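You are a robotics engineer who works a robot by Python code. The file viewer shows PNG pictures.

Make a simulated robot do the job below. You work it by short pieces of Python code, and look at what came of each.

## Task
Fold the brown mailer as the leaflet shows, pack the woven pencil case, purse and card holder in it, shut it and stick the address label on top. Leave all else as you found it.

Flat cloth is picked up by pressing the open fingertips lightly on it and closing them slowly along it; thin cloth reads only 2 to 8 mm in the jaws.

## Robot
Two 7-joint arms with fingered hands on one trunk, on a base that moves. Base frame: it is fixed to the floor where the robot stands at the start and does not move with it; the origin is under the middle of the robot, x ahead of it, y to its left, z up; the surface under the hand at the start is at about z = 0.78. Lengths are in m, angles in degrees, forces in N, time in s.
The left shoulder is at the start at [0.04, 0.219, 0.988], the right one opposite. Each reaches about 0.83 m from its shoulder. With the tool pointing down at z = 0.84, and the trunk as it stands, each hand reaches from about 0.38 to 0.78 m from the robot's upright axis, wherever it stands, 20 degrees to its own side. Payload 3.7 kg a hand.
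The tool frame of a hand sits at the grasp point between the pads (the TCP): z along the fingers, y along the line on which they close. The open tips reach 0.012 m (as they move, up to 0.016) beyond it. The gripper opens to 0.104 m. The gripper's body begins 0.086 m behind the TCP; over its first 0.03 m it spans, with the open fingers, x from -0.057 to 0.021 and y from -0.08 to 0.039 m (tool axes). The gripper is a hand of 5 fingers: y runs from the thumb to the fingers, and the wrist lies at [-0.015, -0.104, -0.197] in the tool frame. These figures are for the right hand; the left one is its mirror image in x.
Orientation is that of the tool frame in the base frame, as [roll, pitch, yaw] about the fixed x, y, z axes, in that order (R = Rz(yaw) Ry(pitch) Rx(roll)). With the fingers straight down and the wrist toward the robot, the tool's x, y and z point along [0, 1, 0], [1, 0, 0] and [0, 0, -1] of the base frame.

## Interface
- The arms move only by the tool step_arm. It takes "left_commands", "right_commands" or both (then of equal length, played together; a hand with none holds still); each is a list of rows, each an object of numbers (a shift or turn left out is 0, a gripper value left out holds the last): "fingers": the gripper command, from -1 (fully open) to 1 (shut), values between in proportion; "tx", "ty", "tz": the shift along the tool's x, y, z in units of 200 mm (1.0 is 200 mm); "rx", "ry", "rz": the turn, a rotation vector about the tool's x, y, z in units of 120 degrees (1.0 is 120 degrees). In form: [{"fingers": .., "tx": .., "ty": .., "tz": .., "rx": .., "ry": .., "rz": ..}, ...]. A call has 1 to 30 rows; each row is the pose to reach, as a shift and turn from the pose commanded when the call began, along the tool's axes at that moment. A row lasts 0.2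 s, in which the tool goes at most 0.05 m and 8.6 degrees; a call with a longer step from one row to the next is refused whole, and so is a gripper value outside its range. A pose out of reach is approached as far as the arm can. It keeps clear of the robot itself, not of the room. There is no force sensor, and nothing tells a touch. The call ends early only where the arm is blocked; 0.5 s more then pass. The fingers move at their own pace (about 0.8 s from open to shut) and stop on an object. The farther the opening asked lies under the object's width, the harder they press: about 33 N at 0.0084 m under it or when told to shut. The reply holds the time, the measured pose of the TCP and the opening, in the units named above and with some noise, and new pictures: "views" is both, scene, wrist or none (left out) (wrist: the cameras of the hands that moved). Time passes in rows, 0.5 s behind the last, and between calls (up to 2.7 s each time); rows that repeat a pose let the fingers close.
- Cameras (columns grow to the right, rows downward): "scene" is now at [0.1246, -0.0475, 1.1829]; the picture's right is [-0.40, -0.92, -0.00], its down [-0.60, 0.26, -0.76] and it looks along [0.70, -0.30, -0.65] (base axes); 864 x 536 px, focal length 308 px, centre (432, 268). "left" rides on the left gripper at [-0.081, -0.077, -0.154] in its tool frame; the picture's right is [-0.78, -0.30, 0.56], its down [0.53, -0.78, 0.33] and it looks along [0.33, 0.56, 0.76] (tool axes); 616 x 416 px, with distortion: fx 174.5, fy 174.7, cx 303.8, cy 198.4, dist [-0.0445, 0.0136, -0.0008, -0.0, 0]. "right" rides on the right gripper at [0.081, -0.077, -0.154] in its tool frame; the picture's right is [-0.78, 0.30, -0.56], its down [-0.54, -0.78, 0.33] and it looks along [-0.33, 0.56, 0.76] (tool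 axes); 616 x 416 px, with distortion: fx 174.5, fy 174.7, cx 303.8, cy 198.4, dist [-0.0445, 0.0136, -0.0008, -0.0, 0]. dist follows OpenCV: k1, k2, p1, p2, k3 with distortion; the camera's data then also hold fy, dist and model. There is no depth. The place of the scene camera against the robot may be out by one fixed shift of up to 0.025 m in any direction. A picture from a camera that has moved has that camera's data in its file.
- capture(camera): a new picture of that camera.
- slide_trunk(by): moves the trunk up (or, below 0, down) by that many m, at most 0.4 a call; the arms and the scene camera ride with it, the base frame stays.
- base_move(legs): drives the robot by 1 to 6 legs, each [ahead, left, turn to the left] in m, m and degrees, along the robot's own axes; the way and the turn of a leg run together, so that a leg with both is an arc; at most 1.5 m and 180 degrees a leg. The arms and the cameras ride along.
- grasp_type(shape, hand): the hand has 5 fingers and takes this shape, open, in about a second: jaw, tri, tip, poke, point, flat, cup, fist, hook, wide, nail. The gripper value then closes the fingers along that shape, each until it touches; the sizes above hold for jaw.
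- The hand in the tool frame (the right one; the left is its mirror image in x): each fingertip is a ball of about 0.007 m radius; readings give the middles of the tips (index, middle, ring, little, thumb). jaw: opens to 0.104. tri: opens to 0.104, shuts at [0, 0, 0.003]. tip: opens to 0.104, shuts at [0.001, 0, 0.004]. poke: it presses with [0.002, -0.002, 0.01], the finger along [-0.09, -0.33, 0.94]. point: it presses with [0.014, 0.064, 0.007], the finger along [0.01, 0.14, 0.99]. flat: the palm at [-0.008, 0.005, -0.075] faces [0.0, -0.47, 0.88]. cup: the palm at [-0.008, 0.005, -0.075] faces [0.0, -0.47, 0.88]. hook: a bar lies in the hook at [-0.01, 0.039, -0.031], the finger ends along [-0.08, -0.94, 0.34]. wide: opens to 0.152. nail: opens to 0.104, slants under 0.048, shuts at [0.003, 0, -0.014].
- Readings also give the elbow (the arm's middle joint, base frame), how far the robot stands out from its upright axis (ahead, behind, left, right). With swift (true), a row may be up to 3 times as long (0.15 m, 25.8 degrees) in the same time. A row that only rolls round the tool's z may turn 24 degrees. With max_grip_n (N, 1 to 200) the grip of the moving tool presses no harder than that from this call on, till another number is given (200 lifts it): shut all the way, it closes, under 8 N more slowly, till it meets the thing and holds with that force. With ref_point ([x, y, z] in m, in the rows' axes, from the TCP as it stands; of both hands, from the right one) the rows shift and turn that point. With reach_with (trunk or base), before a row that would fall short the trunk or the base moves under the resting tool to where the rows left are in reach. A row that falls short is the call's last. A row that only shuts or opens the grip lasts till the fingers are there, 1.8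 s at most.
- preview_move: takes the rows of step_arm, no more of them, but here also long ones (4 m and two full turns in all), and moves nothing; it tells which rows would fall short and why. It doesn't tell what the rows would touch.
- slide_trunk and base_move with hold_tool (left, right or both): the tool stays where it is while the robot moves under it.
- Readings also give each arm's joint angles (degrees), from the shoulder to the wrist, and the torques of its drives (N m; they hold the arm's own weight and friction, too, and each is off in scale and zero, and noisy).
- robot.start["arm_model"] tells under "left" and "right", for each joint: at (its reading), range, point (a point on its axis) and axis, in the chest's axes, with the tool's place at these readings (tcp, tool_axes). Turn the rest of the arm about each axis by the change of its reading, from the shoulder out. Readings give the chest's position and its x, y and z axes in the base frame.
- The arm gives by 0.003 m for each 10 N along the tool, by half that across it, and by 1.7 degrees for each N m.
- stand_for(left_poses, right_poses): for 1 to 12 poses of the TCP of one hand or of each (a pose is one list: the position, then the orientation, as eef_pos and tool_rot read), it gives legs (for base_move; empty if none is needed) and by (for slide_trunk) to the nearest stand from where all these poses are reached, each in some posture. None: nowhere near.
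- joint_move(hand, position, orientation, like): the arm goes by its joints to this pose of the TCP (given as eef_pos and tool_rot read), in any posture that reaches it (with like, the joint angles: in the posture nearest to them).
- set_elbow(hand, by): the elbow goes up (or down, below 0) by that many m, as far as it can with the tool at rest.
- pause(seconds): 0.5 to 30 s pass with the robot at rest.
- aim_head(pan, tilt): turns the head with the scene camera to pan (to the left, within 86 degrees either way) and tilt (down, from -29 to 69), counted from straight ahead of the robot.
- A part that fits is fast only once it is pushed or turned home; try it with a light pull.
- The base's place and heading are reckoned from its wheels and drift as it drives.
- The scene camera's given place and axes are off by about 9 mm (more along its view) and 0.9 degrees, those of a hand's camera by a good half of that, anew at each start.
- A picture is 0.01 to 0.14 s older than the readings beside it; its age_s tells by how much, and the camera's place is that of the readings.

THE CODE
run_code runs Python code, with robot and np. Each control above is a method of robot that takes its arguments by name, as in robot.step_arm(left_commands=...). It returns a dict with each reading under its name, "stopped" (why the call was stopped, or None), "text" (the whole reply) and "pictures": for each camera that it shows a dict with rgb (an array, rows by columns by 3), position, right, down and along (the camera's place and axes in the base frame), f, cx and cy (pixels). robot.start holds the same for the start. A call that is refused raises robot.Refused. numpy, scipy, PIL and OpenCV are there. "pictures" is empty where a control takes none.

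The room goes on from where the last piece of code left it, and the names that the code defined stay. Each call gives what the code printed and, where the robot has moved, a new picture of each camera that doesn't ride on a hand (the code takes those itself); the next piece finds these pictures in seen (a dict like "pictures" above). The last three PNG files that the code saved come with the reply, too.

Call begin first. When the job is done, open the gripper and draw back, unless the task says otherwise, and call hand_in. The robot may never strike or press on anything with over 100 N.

Request:
begin()

```text
The code runs in /workdir/runs/start0.
t: 0.0
left_eef_pos: [0.4826, -0.0939, 1.0538]
left_tool_rot: [-180.0, 0.0, 90.1]
left_grip_width: 0.1035
left_shape: jaw
left_fingertips: [[-0.0053, 0.0578, 0.0027], [0.0116, 0.0588, 0.0044], [0.0281, 0.0602, 0.0005], [0.0427, 0.0576, -0.0188], [0.0, -0.0585, 0.0014]]
left_joint angles: [121.2, -1.4, -79.9, 70.8, -98.9, 97.6, -108.7]
left_joint torques: [13.11, 2.22, 7.01, -1.41, -0.59, -0.32, 0.14]
left_elbow: [0.3073, 0.1925, 1.1539]
right_eef_pos: [0.3818, -0.423, 0.9822]
right_tool_rot: [-179.9, -0.1, 90.0]
right_grip_width: 0.1038
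right_shape: jaw
right_fingertips: [[0.0055, 0.0574, 0.0027], [-0.0109, 0.0599, 0.0045], [-0.0282, 0.0593, -0.0007], [-0.0432, 0.0565, -0.0189], [0.0001, -0.0586, 0.0021]]
right_joint angles: [27.0, 108.2, -1.2, 112.0, 102.8, -72.8, 21.4]
right_joint torques: [5.11, 9.71, 5.04, -2.15, -0.31, 0.58, 0.09]
right_elbow: [0.0116, -0.5188, 1.0847]
trunk travel left (down, up): [-0.225, 0.246]
robot x, y, heading: [-0.0014, -0.0, 0.0]
stands out: [0.559, 0.428, 0.272, 0.595]
chest position: [0.0006, -0.0031, 0.9874]
chest axes: [[1.0, 0.0, -0.0006], [0.0, 1.0, 0.0024], [0.0006, -0.0024, 1.0]]
head pan, tilt: [-23.3, 40.8]
at 0 s; pictures: scene
```

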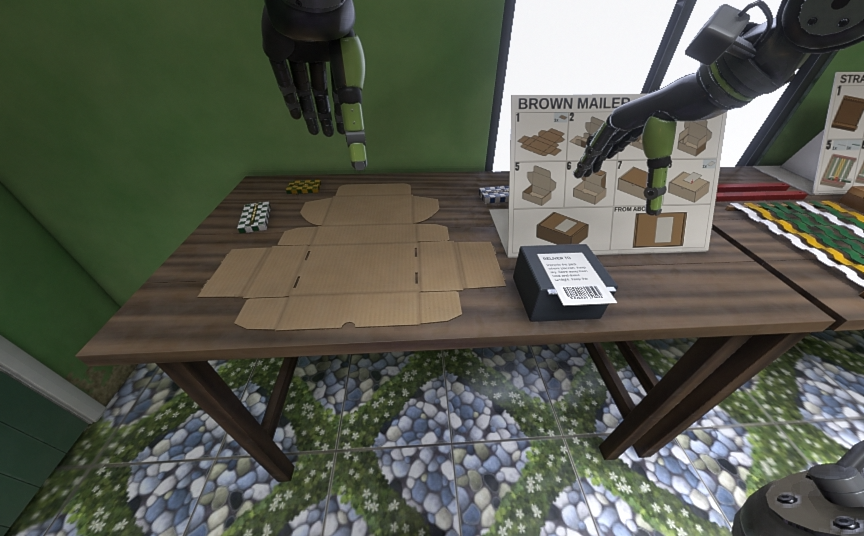

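```python
import numpy as np, cv2, time, json
from PIL import Image
print(robot.start.keys())
for k,v in robot.start.items():
    if k not in ('pictures','text'): print(k, v)
print([x for x in dir(robot) if not x.startswith('_')])
p=robot.start['pictures']
for k in p: print(k,{a:b for a,b in p[k].items() if a!='rgb'})
import os; print(os.getcwd())
for c in ('left','right'):
    r=robot.capture(camera=c)
    pic=r['pictures'][c]
    print({a:b for a,b in pic.items() if a!='rgb'})
    Image.fromarray(pic['rgb']).resize((1232,832),Image.LANCZOS).save(c+'.png')
r=robot.capture(camera='scene')
im=Image.fromarray(r['pictures']['scene']['rgb']).crop((490,80,740,270)).resize((1250,950),Image.LANCZOS); im.save('s.png')
```

```text
dict_keys(['stopped', 'text', 't', 'left_eef_pos', 'left_tool_rot', 'left_grip_width', 'left_shape', 'left_fingertips', 'left_joint angles', 'left_joint torques', 'left_elbow', 'right_eef_pos', 'right_tool_rot', 'right_grip_width', 'right_shape', 'right_fingertips', 'right_joint angles', 'right_joint torques', 'right_elbow', 'trunk travel left (down, up)', 'robot x, y, heading', 'stands out', 'chest position', 'chest axes', 'head pan, tilt', 'pictures', 'arm_model'])
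stopped None
t 0.0
left_eef_pos [0.4826, -0.0939, 1.0538]
left_tool_rot [-180.0, 0.0, 90.1]
left_grip_width 0.1035
left_shape jaw
left_fingertips [[-0.0053, 0.0578, 0.0027], [0.0116, 0.0588, 0.0044], [0.0281, 0.0602, 0.0005], [0.0427, 0.0576, -0.0188], [0.0, -0.0585, 0.0014]]
left_joint angles [121.2, -1.4, -79.9, 70.8, -98.9, 97.6, -108.7]
left_joint torques [13.11, 2.22, 7.01, -1.41, -0.59, -0.32, 0.14]
left_elbow [0.3073, 0.1925, 1.1539]
right_eef_pos [0.3818, -0.423, 0.9822]
right_tool_rot [-179.9, -0.1, 90.0]
right_grip_width 0.1038
right_shape jaw
right_fingertips [[0.0055, 0.0574, 0.0027], [-0.0109, 0.0599, 0.0045], [-0.0282, 0.0593, -0.0007], [-0.0432, 0.0565, -0.0189], [0.0001, -0.0586, 0.0021]]
right_joint angles [27.0, 108.2, -1.2, 112.0, 102.8, -72.8, 21.4]
right_joint torques [5.11, 9.71, 5.04, -2.15, -0.31, 0.58, 0.09]
right_elbow [0.0116, -0.5188, 1.0847]
trunk travel left (down, up) [-0.225, 0.246]
robot x, y, heading [-0.0014, -0.0, 0.0]
stands out [0.559, 0.428, 0.272, 0.595]
chest position [0.0006, -0.0031, 0.9874]
chest axes [[1.0, 0.0, -0.0006], [0.0, 1.0, 0.0024], [0.0006, -0.0024, 1.0]]
head pan, tilt [-23.3, 40.8]
arm_model {'left': {'at': [121.2, -1.37, -79.89, 70.85, -98.92, 97.61, -108.72], 'range': [[-66.0, 170.0], [-23.0, 147.0], [-147.0, 147.0], [2.0, 144.0], [-164.0, 164.0], [-115.0, 115.0], [-172.0, 172.0]], 'point': [[0.0395, 0.153, 0.0002], [0.0395, 0.2215, 0.0001], [0.1208, 0.2194, 0.0494], [0.3084, 0.1947, 0.1673], [0.3417, 0.1129, 0.2045], [0.3767, -0.0736, 0.2648], [0.4098, -0.0738, 0.2209]], 'axis': [[0.0, -1.0, 0.0024], [-0.5185, 0.0021, 0.8551], [-0.8548, 0.0226, -0.5184], [0.5068, -0.1775, -0.8436], [-0.1756, 0.9368, -0.3026], [0.7551, 0.3253, 0.5692], [-0.6028, 0.0034, 0.7979]], 'slides': [False, False, False, False, False, False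, False], 'tcp': [0.4814, -0.0895, 0.0678], 'tool_axes': [[-0.0016, 1.0, -0.0055], [1.0, 0.0016, 0.0013], [0.0013, -0.0055, -1.0]]}, 'right': {'at': [26.95, 108.25, -1.2, 112.0, 102.84, -72.83, 21.44], 'range': [[-66.0, 170.0], [-23.0, 147.0], [-147.0, 147.0], [2.0, 144.0], [-164.0, 164.0], [-115.0, 115.0], [-172.0, 172.0]], 'point': [[0.0395, -0.1482, 0.001], [0.0395, -0.2168, 0.0011], [0.0259, -0.3071, 0.0279], [0.0124, -0.5179, 0.0991], [0.0997, -0.5027, 0.1356], [0.2764, -0.4329, 0.1951], [0.3095, -0.4331, 0.1512]], 'axis': [[0.0, -1.0, 0.0024], [-0.8911, -0.0011, -0.4538], [-0.1421, -0.949, 0.2813], [-0.4122, 0.3151, 0.8549], [0.8876, 0.3504, 0.2989], [0.2919, -0.93, 0.2236], [0.6024, -0.0028, -0.7982]], 'slides': [False, False, False, False, False, False, False], 'tcp': [0.381, -0.4186, -0.0021], 'tool_axes': [[-0.0001, 1.0, -0.0036], [1.0, 0.0001, 0.0008], [0.0008, -0.0036, -1.0]]}}
['Refused', 'start']
scene {'position': array([ 0.1246, -0.0475,  1.1829]), 'right': array([-0.3954, -0.9185, -0.002 ]), 'down': array([-0.6001,  0.2599, -0.7565]), 'along': array([ 0.6954, -0.2979, -0.654 ]), 'f': 308.1, 'cx': 432.0, 'cy': 268.0, 'age_s': 0.032}
right {'position': array([ 0.305 , -0.3419,  1.1389]), 'right': array([ 0.2952, -0.7771,  0.5558]), 'down': array([-0.7765, -0.5341, -0.3344]), 'along': array([ 0.5567, -0.3329, -0.7611]), 'f': 174.5, 'cx': 303.8, 'cy': 198.4, 'fy': 174.7, 'dist': array([-0.0445,  0.0136, -0.0008, -0.    ,  0.    ]), 'model': 'radial', 'age_s': 0.02}
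left {'position': array([ 0.4053, -0.1754,  1.2077]), 'right': array([-0.2929, -0.7777, -0.5562]), 'down': array([-0.7779,  0.5321, -0.3344]), 'along': array([ 0.5561,  0.3347, -0.7608]), 'f': 174.5, 'cx': 303.8, 'cy': 198.4, 'fy': 174.7, 'dist': array([-0.0445,  0.0136, -0.0008, -0.    ,  0.    ]), 'model': 'radial', 'age_s': 0.031}
/workdir/runs/start0
{'position': array([ 0.4053, -0.1754,  1.2077]), 'right': array([-0.2929, -0.7777, -0.5562]), 'down': array([-0.7779,  0.5321, -0.3344]), 'along': array([ 0.5561,  0.3347, -0.7608]), 'f': 174.5, 'cx': 303.8, 'cy': 198.4, 'fy': 174.7, 'dist': array([-0.0445,  0.0136, -0.0008, -0.    ,  0.    ]), 'model': 'radial', 'age_s': 0.031}
{'position': array([ 0.305 , -0.3419,  1.1389]), 'right': array([ 0.2952, -0.7771,  0.5558]), 'down': array([-0.7765, -0.5341, -0.3344]), 'along': array([ 0.5567, -0.3329, -0.7611]), 'f': 174.5, 'cx': 303.8, 'cy': 198.4, 'fy': 174.7, 'dist': array([-0.0445,  0.0136, -0.0008, -0.    ,  0.    ]), 'model': 'radial', 'age_s': 0.02}
at 0 s; pictures: left.png, right.png, s.png
```

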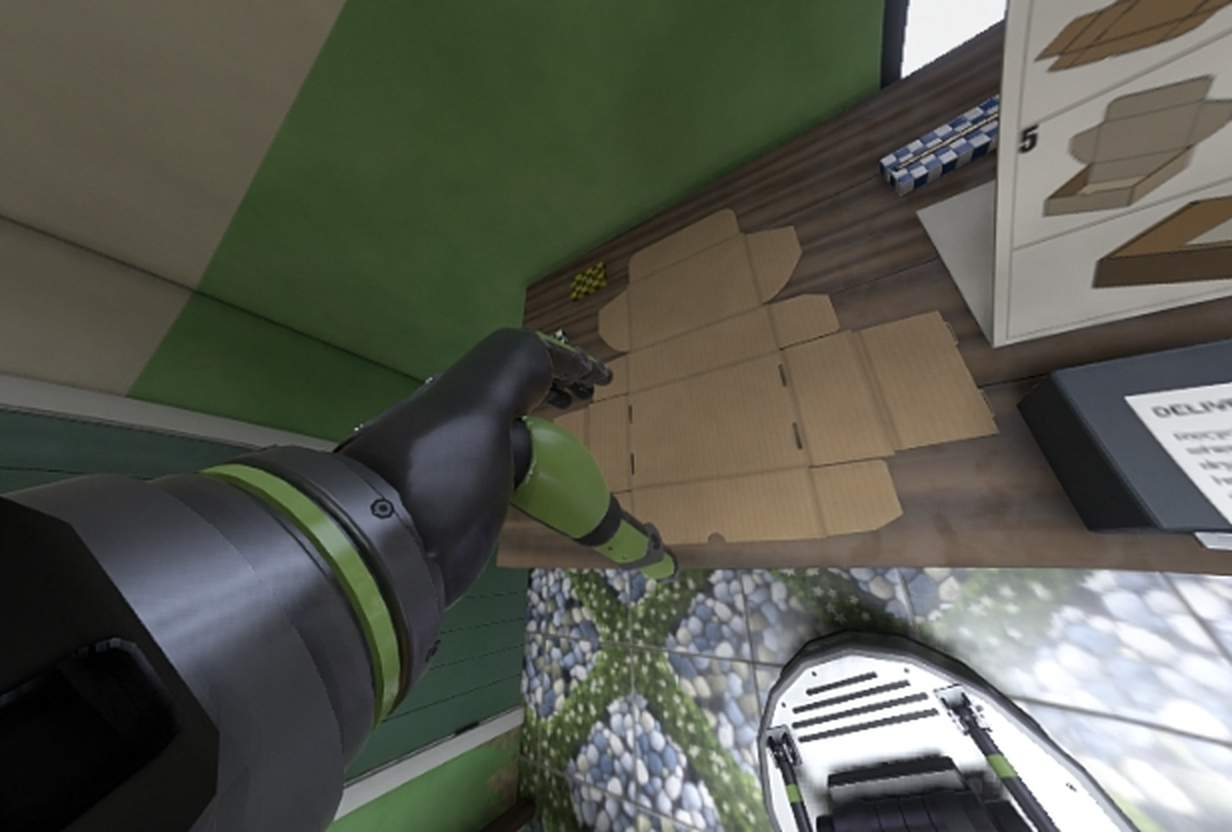

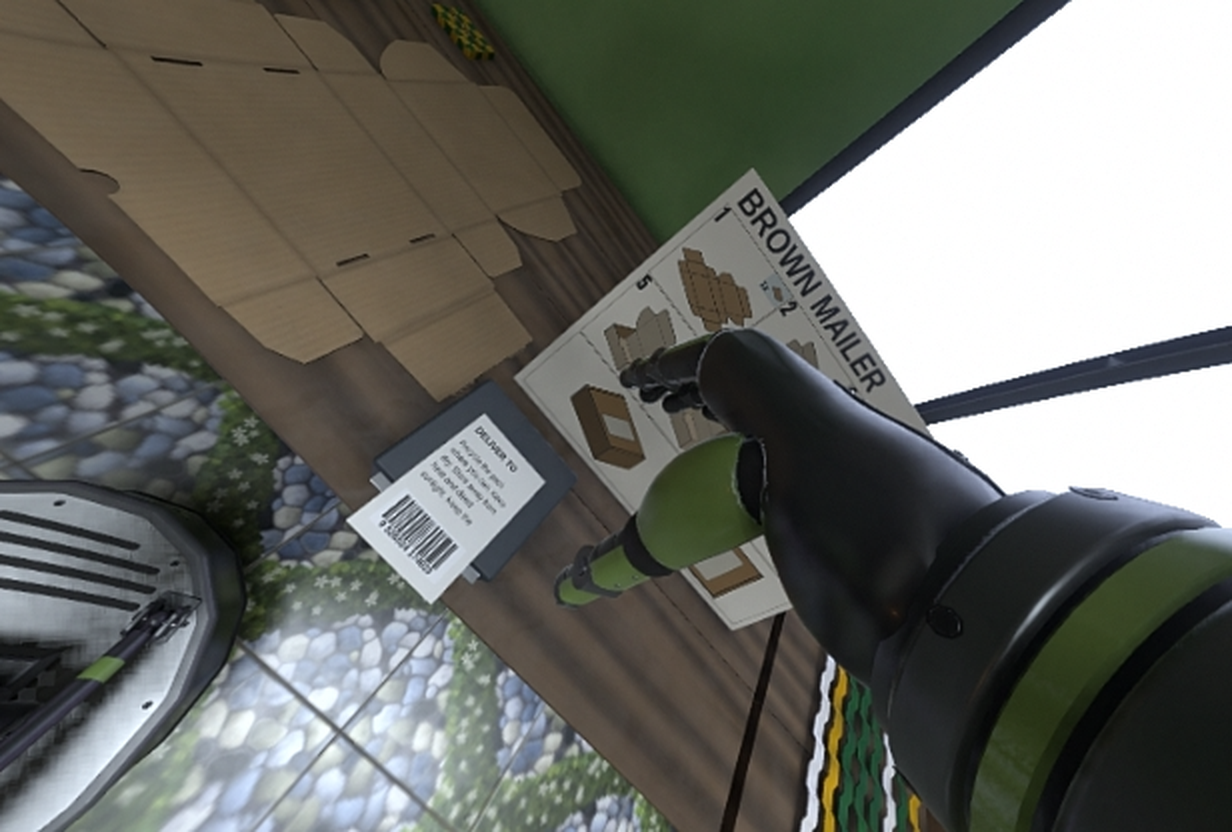

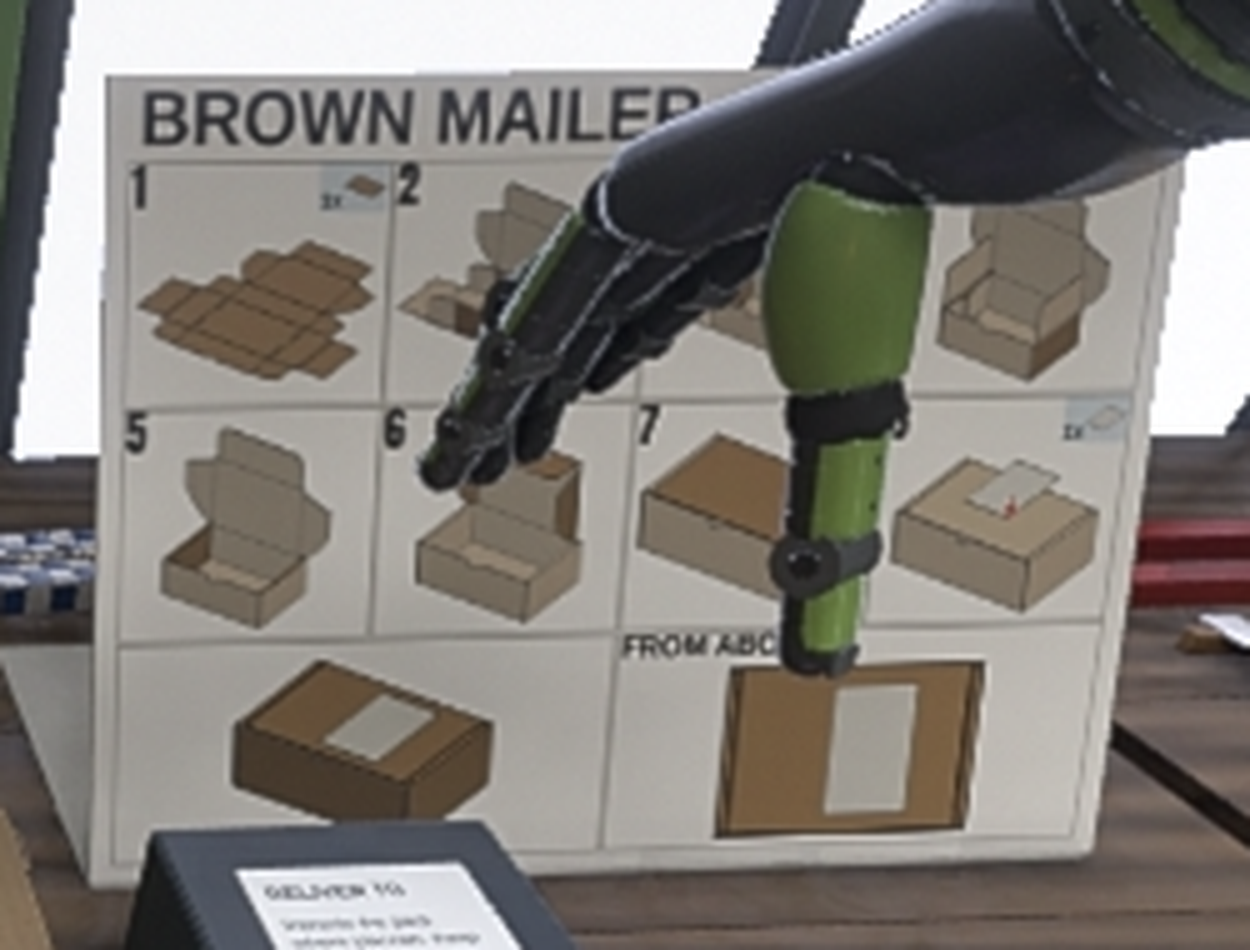

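```python
src = r'''
import numpy as np, cv2, time, json
from PIL import Image
from scipy.spatial.transform import Rotation as Rot, Slerp
np.set_printoptions(precision=4,suppress=True,linewidth=160)
def A(*x): return np.array(x[0] if len(x)==1 else x,float)
def unit(v): v=A(v); return v/np.linalg.norm(v)
def rpy2R(r): return Rot.from_euler('xyz',r,degrees=True).as_matrix()
def R2rpy(R): return Rot.from_matrix(R).as_euler('xyz',degrees=True)
def rot(ax,deg): return Rot.from_rotvec(unit(ax)*np.radians(deg)).as_matrix()
def Rx(d): return rot([1,0,0],d)
def Ry(d): return rot([0,1,0],d)
def Rz(d): return rot([0,0,1],d)
RD=np.array([[0,1,0],[1,0,0],[0,0,-1.]]).T
def upd(r):
    global S
    for k,v in r.items():
        if k not in('pictures',): S[k]=v
    return r
def meas(h): return A(S[h+'_eef_pos']), rpy2R(S[h+'_tool_rot'])
def sync(h=None):
    for k in ([h] if h else ['left','right']): CMD[k]=meas(k)
def st(h=None):
    for k in ([h] if h else ['left','right']):
        p,R=meas(k); cp,cR=CMD[k]
        print(k,'p',p,'rpy',A(S[k+'_tool_rot']),'err mm',np.round((p-cp)*1000,1),'deg %.1f'%np.degrees(np.linalg.norm(Rot.from_matrix(cR.T@R).as_rotvec())),'w',S[k+'_grip_width'],S[k+'_shape'],'q',S[k+'_joint angles'],'el',S[k+'_elbow'])
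def cap(c):
    r=robot.capture(camera=c); upd(r); return r['pictures'][c]
def camR(p):
    R=np.array([p['right'],p['down'],p['along']]).T
    u,s,vt=np.linalg.svd(R); return u@vt
def camK(p): return np.array([[p['f'],0,p['cx']],[0,p.get('fy',p['f']),p['cy']],[0,0,1.]])
def proj(p,X):
    X=np.atleast_2d(A(X)); c=(X-p['position'])@camR(p)
    x=c[:,0]/c[:,2]; y=c[:,1]/c[:,2]
    if 'dist' in p:
        k1,k2,p1,p2,k3=p['dist']; r2=x*x+y*y; f=1+k1*r2+k2*r2*r2+k3*r2**3
        x,y=x*f+2*p1*x*y+p2*(r2+2*x*x), y*f+p1*(r2+2*y*y)+2*p2*x*y
    uv=np.stack([p['f']*x+p['cx'],p.get('fy',p['f'])*y+p['cy']],1)
    uv[c[:,2]<=0.005]=-1e4
    return uv
def ray(p,u,v):
    x=(u-p['cx'])/p['f']; y=(v-p['cy'])/p.get('fy',p['f'])
    if 'dist' in p:
        k1,k2,p1,p2,k3=p['dist']; x0,y0=x,y
        for i in range(30):
            r2=x*x+y*y; f=1+k1*r2+k2*r2*r2+k3*r2**3
            x,y=(x0-(2*p1*x*y+p2*(r2+2*x*x)))/f,(y0-(p1*(r2+2*y*y)+2*p2*x*y))/f
    return unit(camR(p)@A(x,y,1))
def onz(p,u,v,z):
    d=ray(p,u,v); o=A(p['position']); return o+d*(z-o[2])/d[2]
def tri(obs):
    M=np.zeros((3,3)); b=np.zeros(3)
    for p,u,v in obs:
        d=ray(p,u,v); P=np.eye(3)-np.outer(d,d); M+=P; b+=P@p['position']
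    X=np.linalg.solve(M,b)
    return X,[np.round(proj(p,X)[0]-A(u,v),1) for p,u,v in obs]
def planeview(p,o,ex,ey,w,h,res):
    # picture of the plane: pixel (c,r) -> o+ex*c*res+ey*r*res
    W,H=int(round(w/res)),int(round(h/res))
    cc,rr=np.meshgrid(np.arange(W),np.arange(H))
    X=A(o)+cc.reshape(-1,1)*res*A(ex)+rr.reshape(-1,1)*res*A(ey)
    uv=proj(p,X).astype(np.float32)
    return cv2.remap(p['rgb'],uv[:,0].reshape(H,W),uv[:,1].reshape(H,W),cv2.INTER_CUBIC)
def top(p,z,x0,x1,y0,y1,res=0.001,grid=0.05,gain=1.0):
    im=planeview(p,[x1,y1,z],[0,-1,0],[-1,0,0],y1-y0,x1-x0,res)
    im=np.clip(im.astype(float)*gain,0,255).astype(np.uint8)
    if grid:
        for x in np.arange(np.ceil(x0/grid)*grid,x1,grid):
            r=int(round((x1-x)/res)); cv2.line(im,(0,r),(8,r),(0,255,255),1); cv2.putText(im,'%.2f'%x,(10,r+4),0,0.4,(0,255,255),1)
            for y in np.arange(np.ceil(y0/grid)*grid,y1,grid):
                c=int(round((y1-y)/res)); cv2.drawMarker(im,(c,r),(0,255,255),cv2.MARKER_CROSS,5,1)
        for y in np.arange(np.ceil(y0/grid)*grid,y1,grid):
            c=int(round((y1-y)/res)); cv2.putText(im,'%.2f'%y,(c-16,12),0,0.4,(0,255,255),1)
    return im
def save(im,name): Image.fromarray(im).save(name+'.png')
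def crop(p,u0,v0,u1,v1,s=3,gain=1.0,tick=20):
    im=p['rgb'] if isinstance(p,dict) else p
    im=cv2.resize(im[v0:v1,u0:u1],None,fx=s,fy=s,interpolation=cv2.INTER_CUBIC)
    im=np.clip(im.astype(float)*gain,0,255).astype(np.uint8)
    if tick:
        for u in range(-(-u0//tick)*tick,u1,tick):
            c=int((u-u0+.5)*s); cv2.line(im,(c,0),(c,6),(0,255,255),1); cv2.putText(im,str(u),(c-12,17),0,0.35,(0,255,255),1)
        for v in range(-(-v0//tick)*tick,v1,tick):
            r=int((v-v0+.5)*s); cv2.line(im,(0,r),(6,r),(0,255,255),1); cv2.putText(im,str(v),(8,r+4),0,0.35,(0,255,255),1)
    return im
def ang(Ra,Rb): return np.degrees(np.linalg.norm(Rot.from_matrix(Ra.T@Rb).as_rotvec()))
def interp(a,b,n):
    rv=Rot.from_matrix(a[1].T@b[1]).as_rotvec()
    return [(a[0]+(b[0]-a[0])*k/n, a[1]@Rot.from_rotvec(rv*k/n).as_matrix()) for k in range(1,n+1)]
def nsteps(a,b,v,w): return max(1,int(np.ceil(max(np.linalg.norm(b[0]-a[0])/v,ang(a[1],b[1])/w)-1e-9)))
def mkrows(h,poses,fing=None):
    p0,R0=CMD[h]; rows=[]
    for i,q in enumerate(poses):
        t=R0.T@(q[0]-p0)/0.2; rv=np.degrees(Rot.from_matrix(R0.T@q[1]).as_rotvec())/120
        d=dict(tx=t[0],ty=t[1],tz=t[2],rx=rv[0],ry=rv[1],rz=rv[2])
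        f=q[2] if len(q)>2 else fing
        if f is not None: d['fingers']=f
        rows.append({k:float(x) for k,x in d.items()})
    return rows
def play(left=None,right=None,**kw):
    n=max(len(left or []),len(right or [])); i=0; r=None
    P={}
    for h,L in(('left',left),('right',right)):
        if L: P[h]=list(L)+[L[-1]]*(n-len(L))
    while i<n:
        m=min(30,n-i)
        for h in P:
            for j in range(m):
                q=P[h][i+j]
                if j>0 and (np.abs(CMD[h][1].T@(q[0]-CMD[h][0])).max()>0.6 or ang(CMD[h][1],q[1])>170): m=j;break
        args={h+'_commands':mkrows(h,P[h][i:i+m]) for h in P}
        r=upd(robot.step_arm(**args,**kw))
        if r['stopped']:
            print('STOPPED:',r['stopped']); print([l for l in r['text'].split('\n') if ':' not in l[:32]])
            for h in P: sync(h)
            return False
        for h in P: CMD[h]=(A(P[h][i+m-1][0]),P[h][i+m-1][1])
        i+=m
    return True
def path(h,wps,v=0.03,w=7.0,start=None):
    cur=start or CMD[h]; out=[]
    for q in wps:
        b=(A(q[0]) if q[0] is not None else cur[0], q[1] if len(q)>1 and q[1] is not None else cur[1])
        seg=interp(cur,b,nsteps(cur,b,v,w))
        if len(q)>2: seg=[s+(q[2],) for s in seg]
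        out+=seg; cur=b
    return out
def go(h,p=None,R=None,v=0.03,w=7.0,f=None,**kw):
    return play(**{h:path(h,[(p,R) if f is None else (p,R,f)],v,w)},**kw)
def gow(h,wps,v=0.03,w=7.0,**kw): return play(**{h:path(h,wps,v,w)},**kw)
def rel(h,d,v=0.03,**kw): return go(h,CMD[h][0]+A(d),None,v,**kw)
def grip(h,f,n=1,**kw): return play(**{h:[CMD[h][:2]+(f,)]*n},**kw)
def shape(h,s):
    r=upd(robot.grasp_type(shape=s,hand=h)); return r
def jm(h,p,R,like=None):
    kw=dict(hand=h,position=[float(x) for x in p],orientation=[float(x) for x in R2rpy(R)])
    if like is not None: kw['like']=[float(x) for x in like]
    r=upd(robot.joint_move(**kw))
    if r['stopped']: print('STOPPED',r['stopped']); sync(h); return False
    CMD[h]=(A(p),R); return True
def head(pan,tilt): return upd(robot.aim_head(pan=pan,tilt=tilt))['pictures']['scene']
def tips(h):
    p,R=meas(h); return p+A(S[h+'_fingertips'])@R.T
def prev(h,wps):
    r=robot.preview_move(**{h+'_commands':mkrows(h,[(A(q[0]),q[1]) for q in wps])}); return r['text']
'''
open('lib.py','w').write(src); exec(src)
S={}; CMD={}; upd(robot.start); sync()
CMD['left']=(CMD['left'][0],RD); CMD['right']=(CMD['right'][0],RD)
go('right',[0.33,-0.52,1.12]); st()
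p=head(-42,32)
save(crop(p,300,110,560,330,5,tick=0),'s')
```

```text
left p [ 0.4825 -0.0937  1.0541] rpy [-180.     0.    90.1] err mm [-0.1  0.2  0.3] deg 0.1 w 0.1035 jaw q [121.2, -1.3, -79.9, 70.8, -98.9, 97.6, -108.8] el [0.3073, 0.1925, 1.1539]
right p [ 0.3276 -0.5201  1.1211] rpy [-179.8   -0.1   90. ] err mm [-2.4 -0.1  1.1] deg 0.2 w 0.1034 jaw q [23.4, 117.9, 11.1, 80.4, 117.4, -90.7, -3.4] el [-0.0004, -0.4978, 1.1334]
at 4 s; pictures: scene, s.png
```

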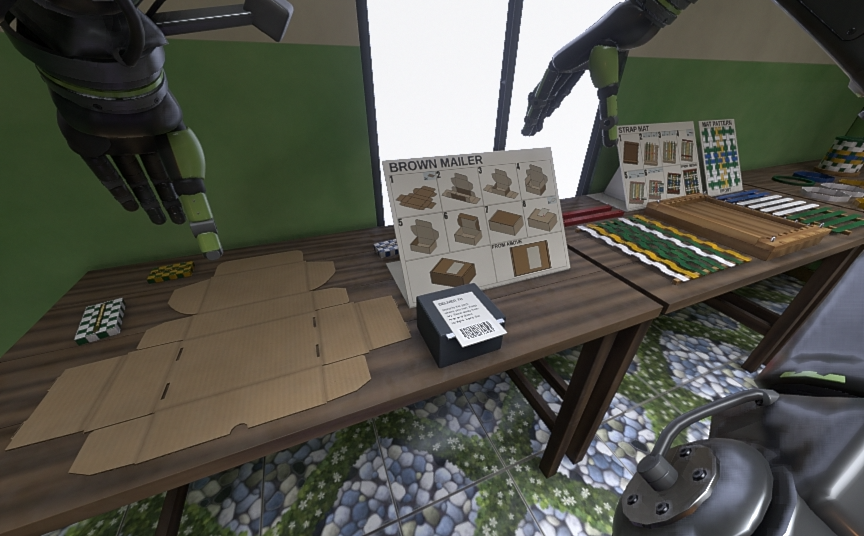

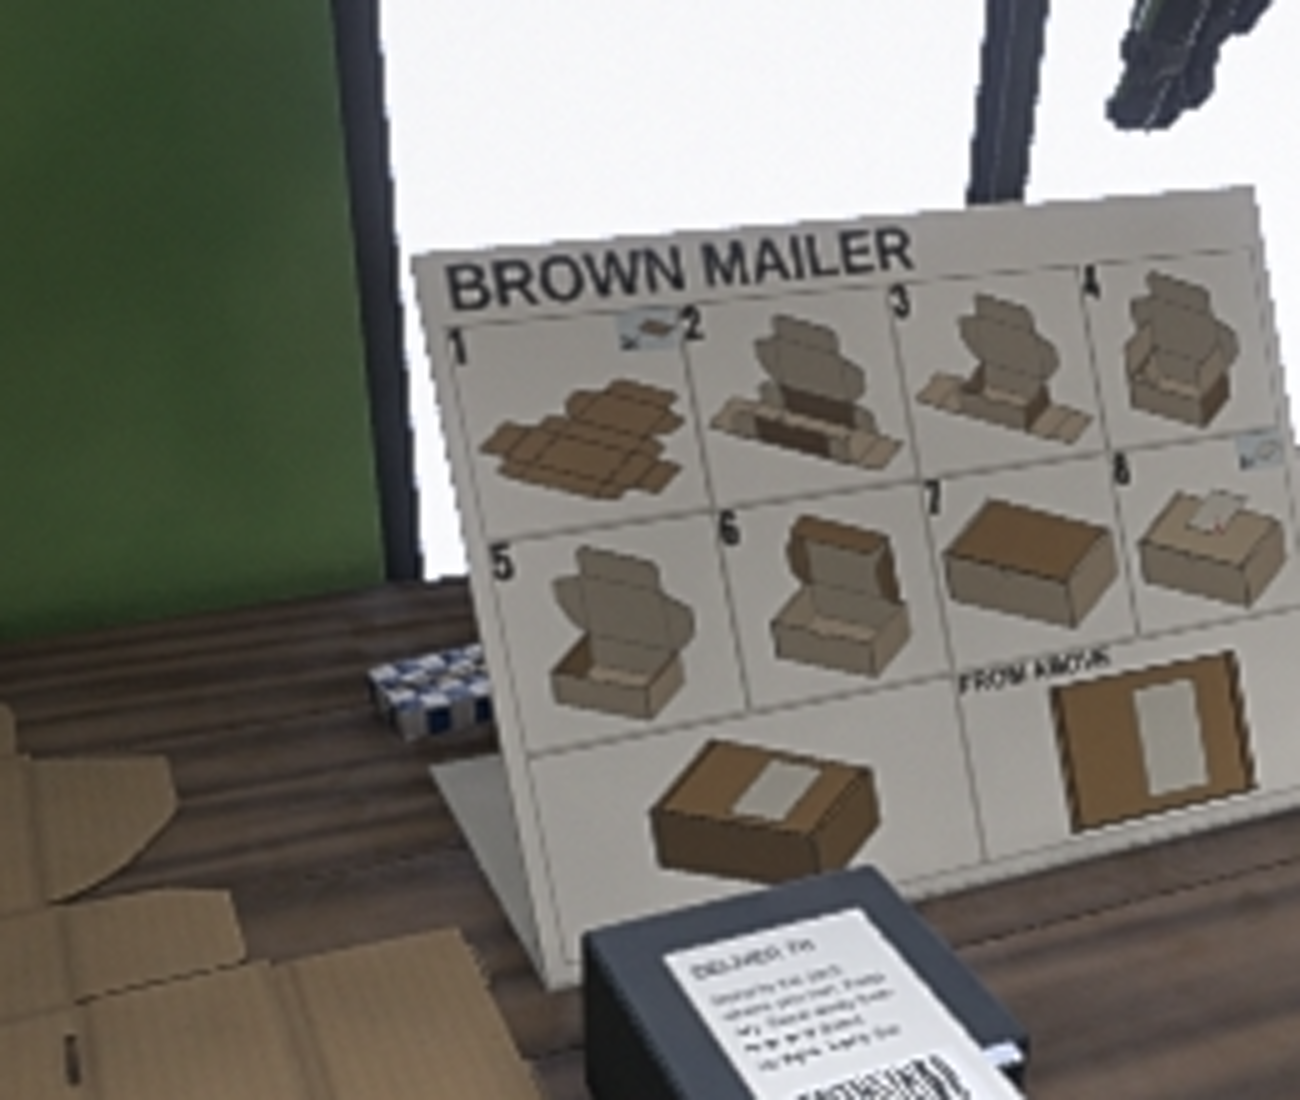

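```python
pl0=cap('left'); pr0=cap('right')
go('left',[0.50,0.12,1.12]); st('left')
ps=head(-10,42)
pl1=cap('left')
save(top(ps,0.782,0.25,1.05,-0.65,0.45,0.001),'t1')
save(top(pl0,0.782,0.25,1.05,-0.65,0.45,0.001),'t2')
```

```text
left p [0.4988 0.1185 1.1197] rpy [-180.     0.    90.1] err mm [-1.2 -1.5 -0.3] deg 0.1 w 0.1035 jaw q [125.7, 28.1, -78.6, 80.8, -92.9, 100.5, -127.6] el [0.2728, 0.3504, 1.1608]
at 8 s; pictures: scene, t1.png, t2.png
```

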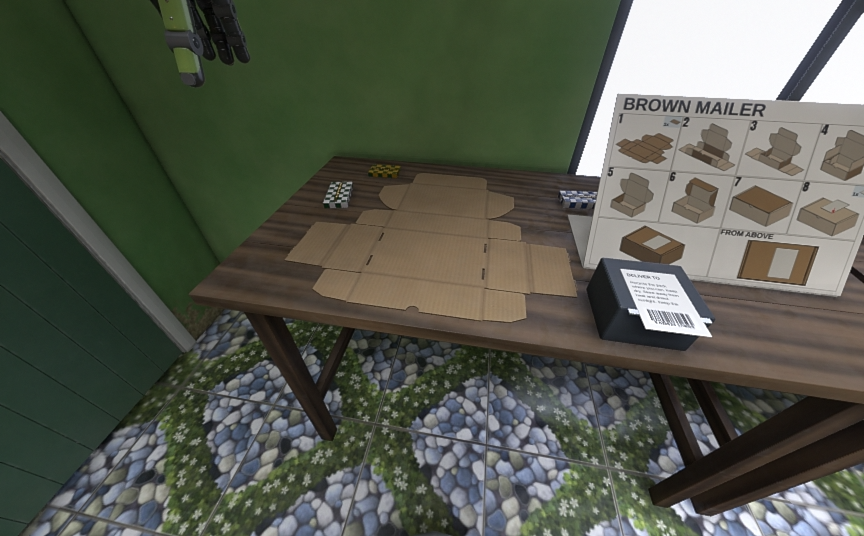

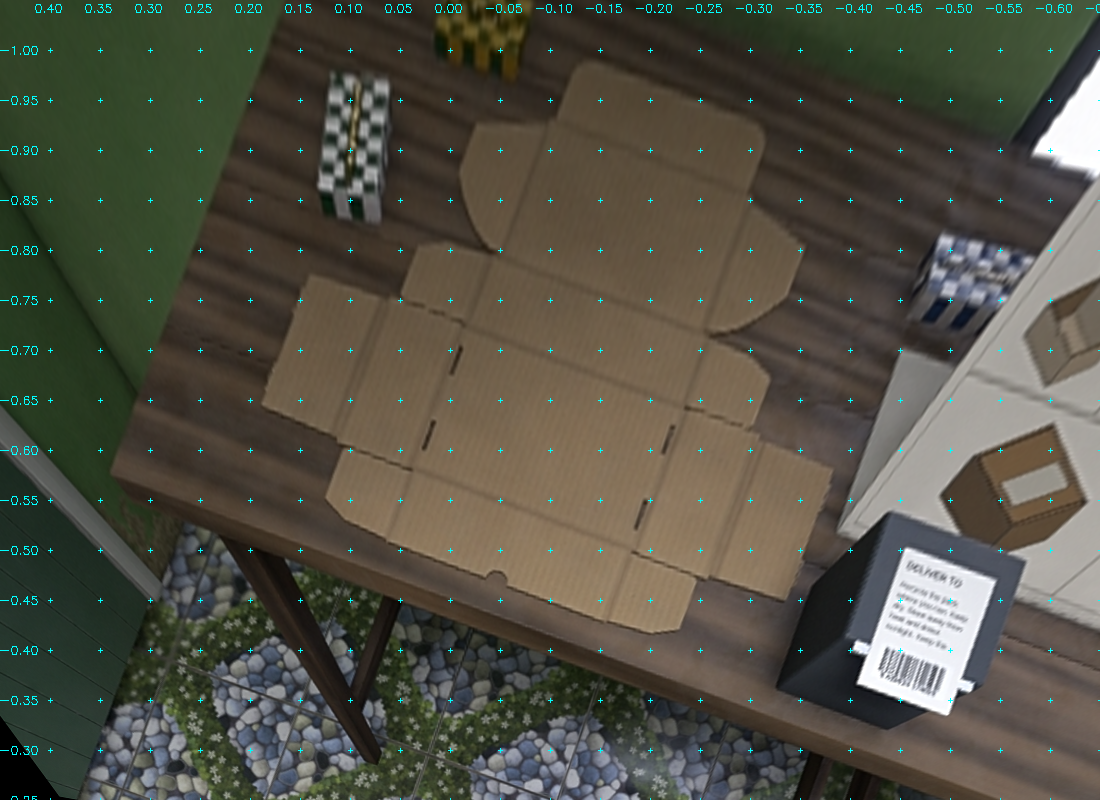

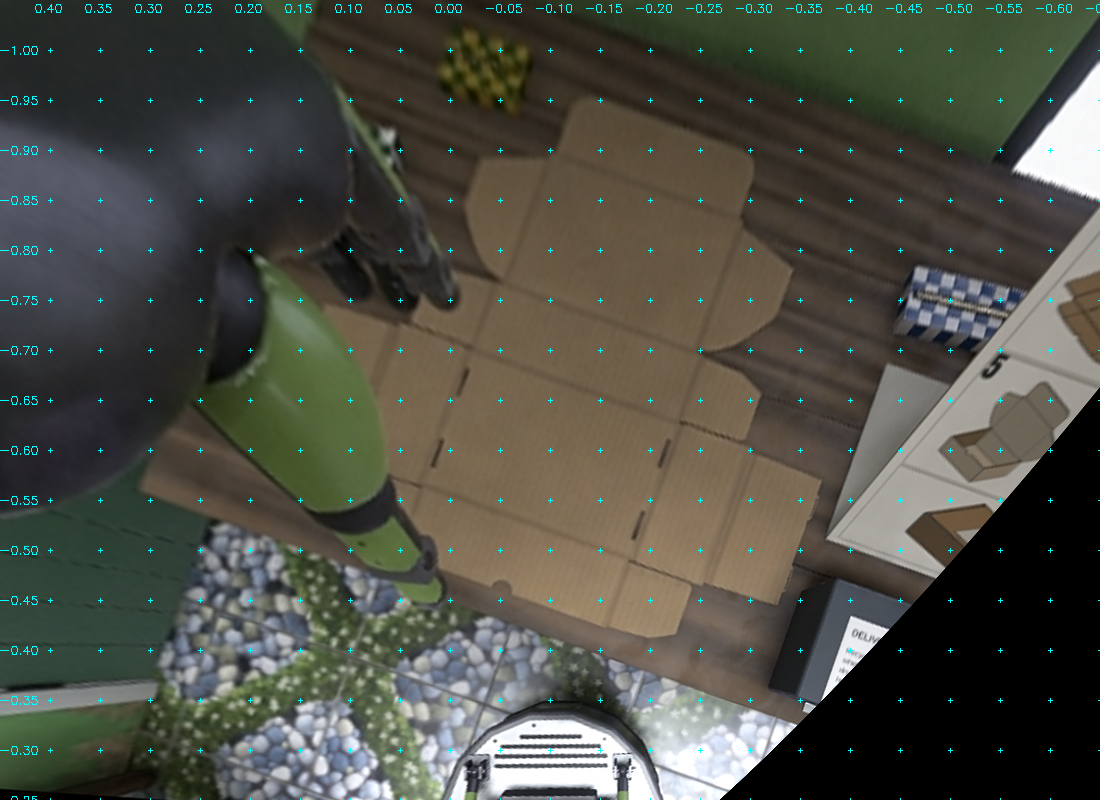

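```python
Rw=Rz(20.5)
for n,(u,v,z) in dict(legL=(328,438,0),legLback=(350,328,0),legR=(660,503,0),wall1=(190,350,0),wall2=(5,520,0),tabFL=(190,295,0.79),tabBL=(335,157,0.79),tabF=(850,385,0.79),leafTL=(619,95,1.0)).items():
    print(n,Rw@onz(ps,u,v,z))
p0=robot.start['pictures']['scene']
for n,(a,b) in dict(leafTL=((511,96),(619,95)),leafBL=((508,256),(582,267)),disp=((520,247),(602,259))).items():
    X,e=tri([(p0,*a),(ps,*b)]); print(n,Rw@X,e)
X,e=tri([(ps,619,95),(pr0,376.5,84)]);print(Rw@X,e)
X,e=tri([(pl0,497,173),(pr0,257,188)]);print(Rw@X,e)
X,e=tri([(pl0,398.5,218),(pr0,176.5,130)]);print('slot',Rw@X,e)
X,e=tri([(pl0,391.5,187.5),(pr0,211,119)]);print('slot',Rw@X,e)
X,e=tri([(pl0,316,232),(pr0,88,30.5)]);print('slot',Rw@X,e)
```

```text
legL [0.4662 0.4658 0.    ]
legLback [0.9361 0.5699 0.    ]
legR [ 0.4776 -0.6267  0.    ]
wall1 [0.6944 1.2224 0.    ]
wall2 [0.0758 1.3235 0.    ]
tabFL [0.4131 0.5053 0.79  ]
tabBL [1.0206 0.5042 0.79  ]
tabF [ 0.4284 -0.4846  0.79  ]
leafTL [ 1.0012 -0.2572  1.    ]
leafTL [ 0.7065 -0.1614  1.062 ] [array([-0. ,  0.5]), array([ 0.1, -0.6])]
leafBL [ 0.6728 -0.1999  0.7425] [array([0. , 0.7]), array([ 0.1, -0.7])]
disp [ 0.5405 -0.1685  0.8695] [array([0.1, 0.5]), array([ 0. , -0.6])]
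[ 1.0304 -0.2568  1.056 ] [array([  6.4, -30.6]), array([-15.5,  16.2])]
[ 0.7085 -0.2426  0.6462] [array([  3.8, -17.5]), array([-10.8,   3.7])]
slot [0.583  0.004  0.7617] [array([ 0.4, -9.2]), array([-8.6,  1.7])]
slot [ 0.6729 -0.0015  0.7745] [array([  1.2, -14.2]), array([-11.9,   2.7])]
slot [0.5333 0.1538 0.8975] [array([ 0.5, -5.2]), array([-8.8, -1.3])]
at 8 s; pictures: none, as the robot has not moved
```

```python
src2=r'''
# work frame: X_w = WR @ X_base + WT
def toW(p): return WR@A(p)+WT
def toB(p): return WR.T@(A(p)-WT)
def meas(h): return toW(S[h+'_eef_pos']), WR@rpy2R(S[h+'_tool_rot'])
def picW(r,c):
    p=dict(r['pictures'][c]); p['position']=toW(p['position'])
    for k in('right','down','along'): p[k]=WR@A(p[k])
    p['cam']=c; p['raw']=(p['position'].copy(),camR(p)); p['base']=list(S['robot x, y, heading'])
    p['hands']={h:meas(h)+(A(S[h+'_fingertips']),) for h in('left','right')}
    return fixcam(p)
def fixcam(p):
    c=p['cam']; o,R=p['raw']
    if c in CAL:
        k=CAL[c]; o=o+R@k[:3]
        if len(k)>6: o=o+WR@Rz(p['base'][2])@k[6:9]
        R=R@Rot.from_rotvec(k[3:6]).as_matrix()
    p['position']=o; p['right'],p['down'],p['along']=R.T
    return p
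def cap(c):
    r=robot.capture(camera=c); upd(r); return picW(r,c)
def head(pan,tilt):
    r=upd(robot.aim_head(pan=pan,tilt=tilt)); return picW(r,'scene')
def jm(h,p,R,like=None):
    kw=dict(hand=h,position=[float(x) for x in toB(p)],orientation=[float(x) for x in R2rpy(WR.T@R)])
    if like is not None: kw['like']=[float(x) for x in like]
    r=upd(robot.joint_move(**kw))
    if r['stopped']: print('STOPPED',r['stopped']); sync(h); return False
    CMD[h]=(A(p),R); return True
def st(h=None):
    for k in ([h] if h else ['left','right']):
        p,R=meas(k); cp,cR=CMD[k]
        print(k,'p',p,'err',np.round((p-cp)*1000,1),'deg %.1f'%ang(cR,R),'w',S[k+'_grip_width'],S[k+'_shape'],'q',np.round(S[k+'_joint angles']).astype(int),'el',np.round(toW(S[k+'_elbow']),2))
def basepose():
    b=S['robot x, y, heading']; return toW([b[0],b[1],0]),WR@Rz(b[2])
def bmove(legs,**kw):
    o0,R0=basepose(); r=upd(robot.base_move(legs=[[float(x) for x in l] for l in legs],**kw)); o1,R1=basepose()
    if r['stopped']: print('STOPPED',r['stopped'])
    sync(); print('base',o1,R2rpy(R1)[2]); return r
def trunk(by,**kw):
    r=upd(robot.slide_trunk(by=float(by),**kw)); sync()
    if r['stopped']: print('STOPPED',r['stopped'])
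    print('chest',toW(S['chest position']))
'''
open('lib2.py','w').write(src2); exec(src2)
WR=Rz(20.5); WT=A(0,-0.115,0); CAL={}
sync()
bmove([[0,0,-20.5],[0.05,0.115,0]])
st()
ps=head(0,50)
save(top(ps,0.782,0.35,1.05,-0.6,0.45,0.001),'t1')
```

```text
base [ 0.0523 -0.0048  0.    ] -0.8000000000000023
left p [0.552  0.1147 1.12  ] err [0. 0. 0.] deg 0.0 w 0.1035 jaw q [ 126   28  -79   81  -93  100 -128] el [0.33 0.35 1.16]
right p [ 0.375  -0.5238  1.1213] err [0. 0. 0.] deg 0.0 w 0.1034 jaw q [ 24 118  11  80 117 -91  -4] el [ 0.04 -0.5   1.13]
at 12 s; pictures: scene, t1.png
```

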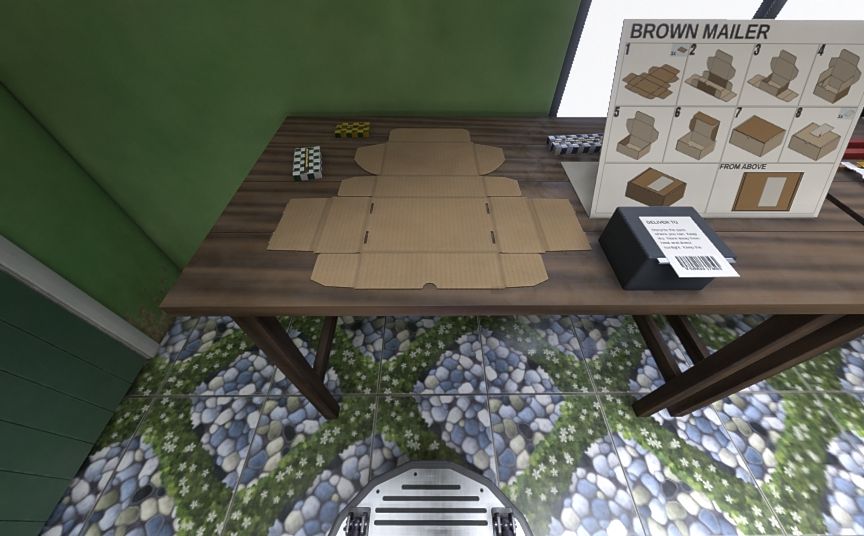

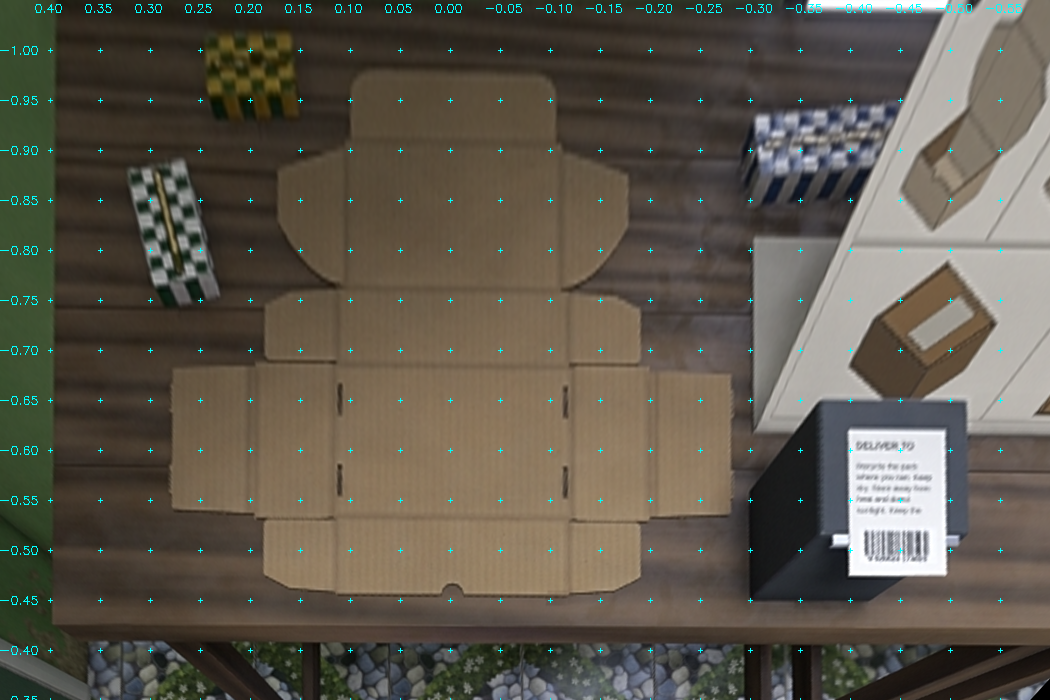

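```python
src3=r'''
AM=robot.start['arm_model']
def _rod(a,t):
    K=np.array([[0,-a[2],a[1]],[a[2],0,-a[0]],[-a[1],a[0],0]]); return np.eye(3)+np.sin(t)*K+(1-np.cos(t))*K@K
ARM={}
for h in AM:
    m=AM[h]; u,s,vt=np.linalg.svd(A(m['tool_axes']).T)
    ARM[h]=dict(at=A(m['at']),rg=A(m['range']),pt=A(m['point']),ax=np.array([unit(a) for a in m['axis']]),tcp=A(m['tcp']),R=u@vt)
def chest():
    u,s,vt=np.linalg.svd(A(S['chest axes']).T); return toW(S['chest position']),WR@(u@vt)
def fk(h,q,ch=None,full=False):
    m=ARM[h]; t,R=ch or chest(); t=t.copy(); P=[];Ax=[]
    for i in range(7):
        P.append(t+R@m['pt'][i]); Ax.append(R@m['ax'][i])
        Q=_rod(m['ax'][i],np.radians(q[i]-m['at'][i])); t=t+R@(m['pt'][i]-Q@m['pt'][i]); R=R@Q
    p=t+R@m['tcp']; Rt=R@m['R']
    return (p,Rt,np.array(P),np.array(Ax)) if full else (p,Rt)
def jac(h,q,ch=None):
    p,R,P,Ax=fk(h,q,ch,True); return p,R,np.vstack([np.cross(Ax,p-P).T,Ax.T]),P
def ik(h,p,R,q0=None,ch=None,it=80,mid=0.0):
    m=ARM[h]; q=A(S[h+'_joint angles'] if q0 is None else q0); ch=ch or chest(); lo,hi=m['rg'][:,0]+2,m['rg'][:,1]-2
    for k in range(it):
        pp,RR,J,P=jac(h,q,ch); e=np.r_[p-pp,0.2*Rot.from_matrix(R@RR.T).as_rotvec()]; J=J.copy(); J[3:]*=0.2
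        if np.linalg.norm(e)<3e-4 and (mid==0 or k>30): break
        free=np.ones(7,bool)
        for _ in range(3):
            Jf=J*free; Ji=Jf.T@np.linalg.inv(Jf@Jf.T+4e-4*np.eye(6)); dq=Ji@e
            if mid and k<30:
                x=(q-(lo+hi)/2)/((hi-lo)/2); dq+=(np.eye(7)-Ji@Jf)@(-mid*x**5*free)
            bad=((q<=lo)&(dq<0))|((q>=hi)&(dq>0))
            if not bad.any(): break
            free&=~bad
        dq=np.degrees(dq); dq*=min(1,15/max(np.abs(dq).max(),1e-9)); q=np.clip(q+dq,lo,hi)
    pp,RR,J,P=jac(h,q,ch)
    return q,np.linalg.norm(p-pp),ang(R,RR),P
def margin(h,q): return float(np.min(np.minimum(q-ARM[h]['rg'][:,0],ARM[h]['rg'][:,1]-q)))
def ikall(h,p,R,n=12,ch=None,seed=0):
    g=np.random.default_rng(seed); out=[]; rg=ARM[h]['rg']
    for k in range(n):
        q0=None if k==0 else rg[:,0]+(0.15+0.7*g.random(7))*(rg[:,1]-rg[:,0])
        q,ep,er,P=ik(h,A(p),R,q0,ch,mid=0.5)
        if ep<0.002 and er<1 and all(np.abs(q-o[0]).max()>25 for o in out): out.append((q,margin(h,q),P[3]))
    return sorted(out,key=lambda o:-o[1])
MIR=np.diag([1,-1,1.]); MX=np.diag([-1,1,1.])
def mirR(R): return MIR@R@MX
'''
open('lib3.py','w').write(src3); exec(src3)
for h in('left','right'):
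    p,R=fk(h,S[h+'_joint angles']); print(p-meas(h)[0],ang(R,meas(h)[1]))
PICS=[ps]
go('left',[0.52,0.30,1.10],RD); 
PICS.append(head(0,35)); PICS.append(head(25,55)); PICS.append(head(-25,55)); PICS.append(head(0,66)); head(0,50)
poses=[([0.55,0.22,0.98],RD),([0.60,0.20,0.92],Rz(-30)@RD),([0.66,0.12,0.95],Rz(-60)@Ry(-20)@RD),([0.70,0.08,0.95],Ry(-30)@RD),([0.62,0.10,0.90],Ry(-25)@RD),([0.62,0.16,0.93],Rz(25)@Ry(-15)@RD),([0.55,0.15,1.0],Rx(-25)@RD)]
for p,R in poses:
    q,ep,er,P=ik('left',A(p),R); print(np.round(q),round(ep,4),round(er,1))
```

```text
[-0.0006  0.0022 -0.0001] 0.19397927271880513
[-0.0006  0.0026  0.0004] 0.06509739613977933
[ 111.   53.  -81.  106. -100.   90. -127.] 0.0 0.0
[ 100.   51.  -79.   94.  -92.   72. -165.] 0.0 0.0
[ 103.   48.  -90.   96.  -94.   39. -170.] 0.0151 18.8
[ 101.   29.  -90.   95. -144.   70. -104.] 0.0002 0.0
[  99.   38.  -91.  114. -143.   78.  -97.] 0.0 0.0
[ 107.   34.  -92.  103. -127.   96.  -90.] 0.0001 0.0
[ 106.   54.  -75.  106.  -92.   75. -115.] 0.0 0.0
at 20 s; pictures: scene
```

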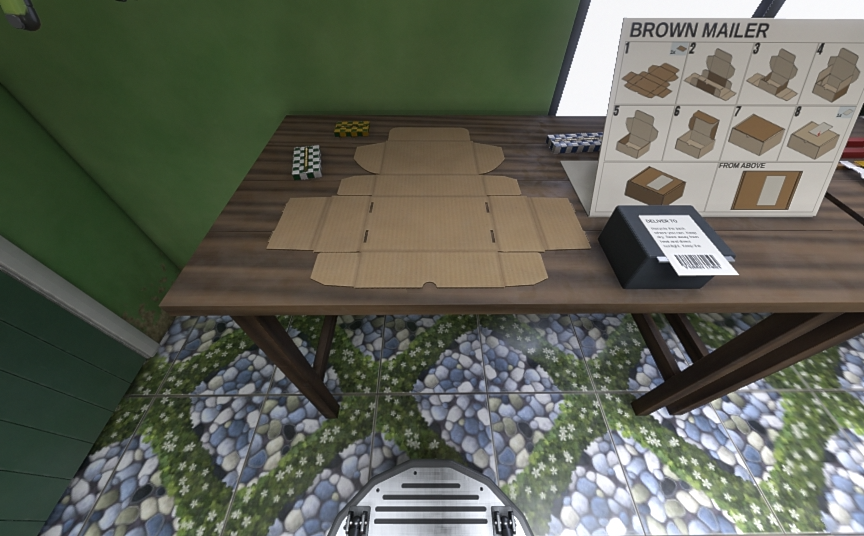

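```python
poses=[([0.55,0.22,0.98],RD),([0.60,0.20,0.92],Rz(-25)@RD),([0.70,0.08,0.95],Ry(-30)@RD),([0.62,0.06,0.88],Ry(-20)@RD),([0.60,0.0,0.93],Rz(-30)@Ry(-15)@RD),([0.62,0.16,0.93],Rz(25)@Ry(-15)@RD),([0.55,0.15,1.0],Rx(25)@RD),([0.74,0.15,0.90],Rz(-10)@Ry(-10)@RD)]
for p,R in poses:
    if not go('left',p,R,v=0.04,w=8): break
    upd(robot.pause(seconds=0.5)); PICS.append(cap('left')); st('left')
go('left',[0.52,0.32,1.05],RD,v=0.04,w=8)
save(np.vstack([np.hstack([p['rgb'] for p in PICS[5+i*2:7+i*2]]) for i in range(2)]),'a')
```

```text
left p [0.5516 0.2174 0.9829] err [ 1.6 -2.6  2.9] deg 0.2 w 0.1041 jaw q [ 112   52  -81  105 -100   89 -127] el [0.29 0.46 1.07]
left p [0.6003 0.197  0.919 ] err [ 0.3 -3.  -1. ] deg 0.1 w 0.1041 jaw q [ 100   51  -81   96  -95   72 -157] el [0.31 0.45 1.03]
left p [0.7    0.0767 0.9495] err [ 0.  -3.3 -0.5] deg 0.1 w 0.1041 jaw q [  99   29  -87   95 -145   72 -106] el [0.38 0.35 1.03]
left p [0.6181 0.0573 0.8788] err [-1.9 -2.7 -1.2] deg 0.3 w 0.1041 jaw q [  95   30  -88  109 -140   82  -98] el [0.38 0.36 1.02]
left p [ 0.5994 -0.0011  0.9282] err [-0.6 -1.1 -1.8] deg 0.2 w 0.1041 jaw q [  99   31  -82  102 -117   63 -131] el [0.38 0.36 1.04]
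left p [0.6192 0.156  0.9293] err [-0.8 -4.  -0.7] deg 0.2 w 0.1041 jaw q [ 104   34  -88  103 -129   99  -92] el [0.36 0.38 1.06]
left p [0.5509 0.1481 1.0013] err [ 0.9 -1.9  1.3] deg 0.2 w 0.1041 jaw q [ 123   29  -94   99 -104  102 -125] el [0.34 0.35 1.14]
left p [0.7427 0.1456 0.8978] err [ 2.7 -4.4 -2.2] deg 0.2 w 0.1042 jaw q [ 100   30  -90   70 -110   57 -144] el [0.37 0.36 1.04]
at 38 s; pictures: scene, a.png
```

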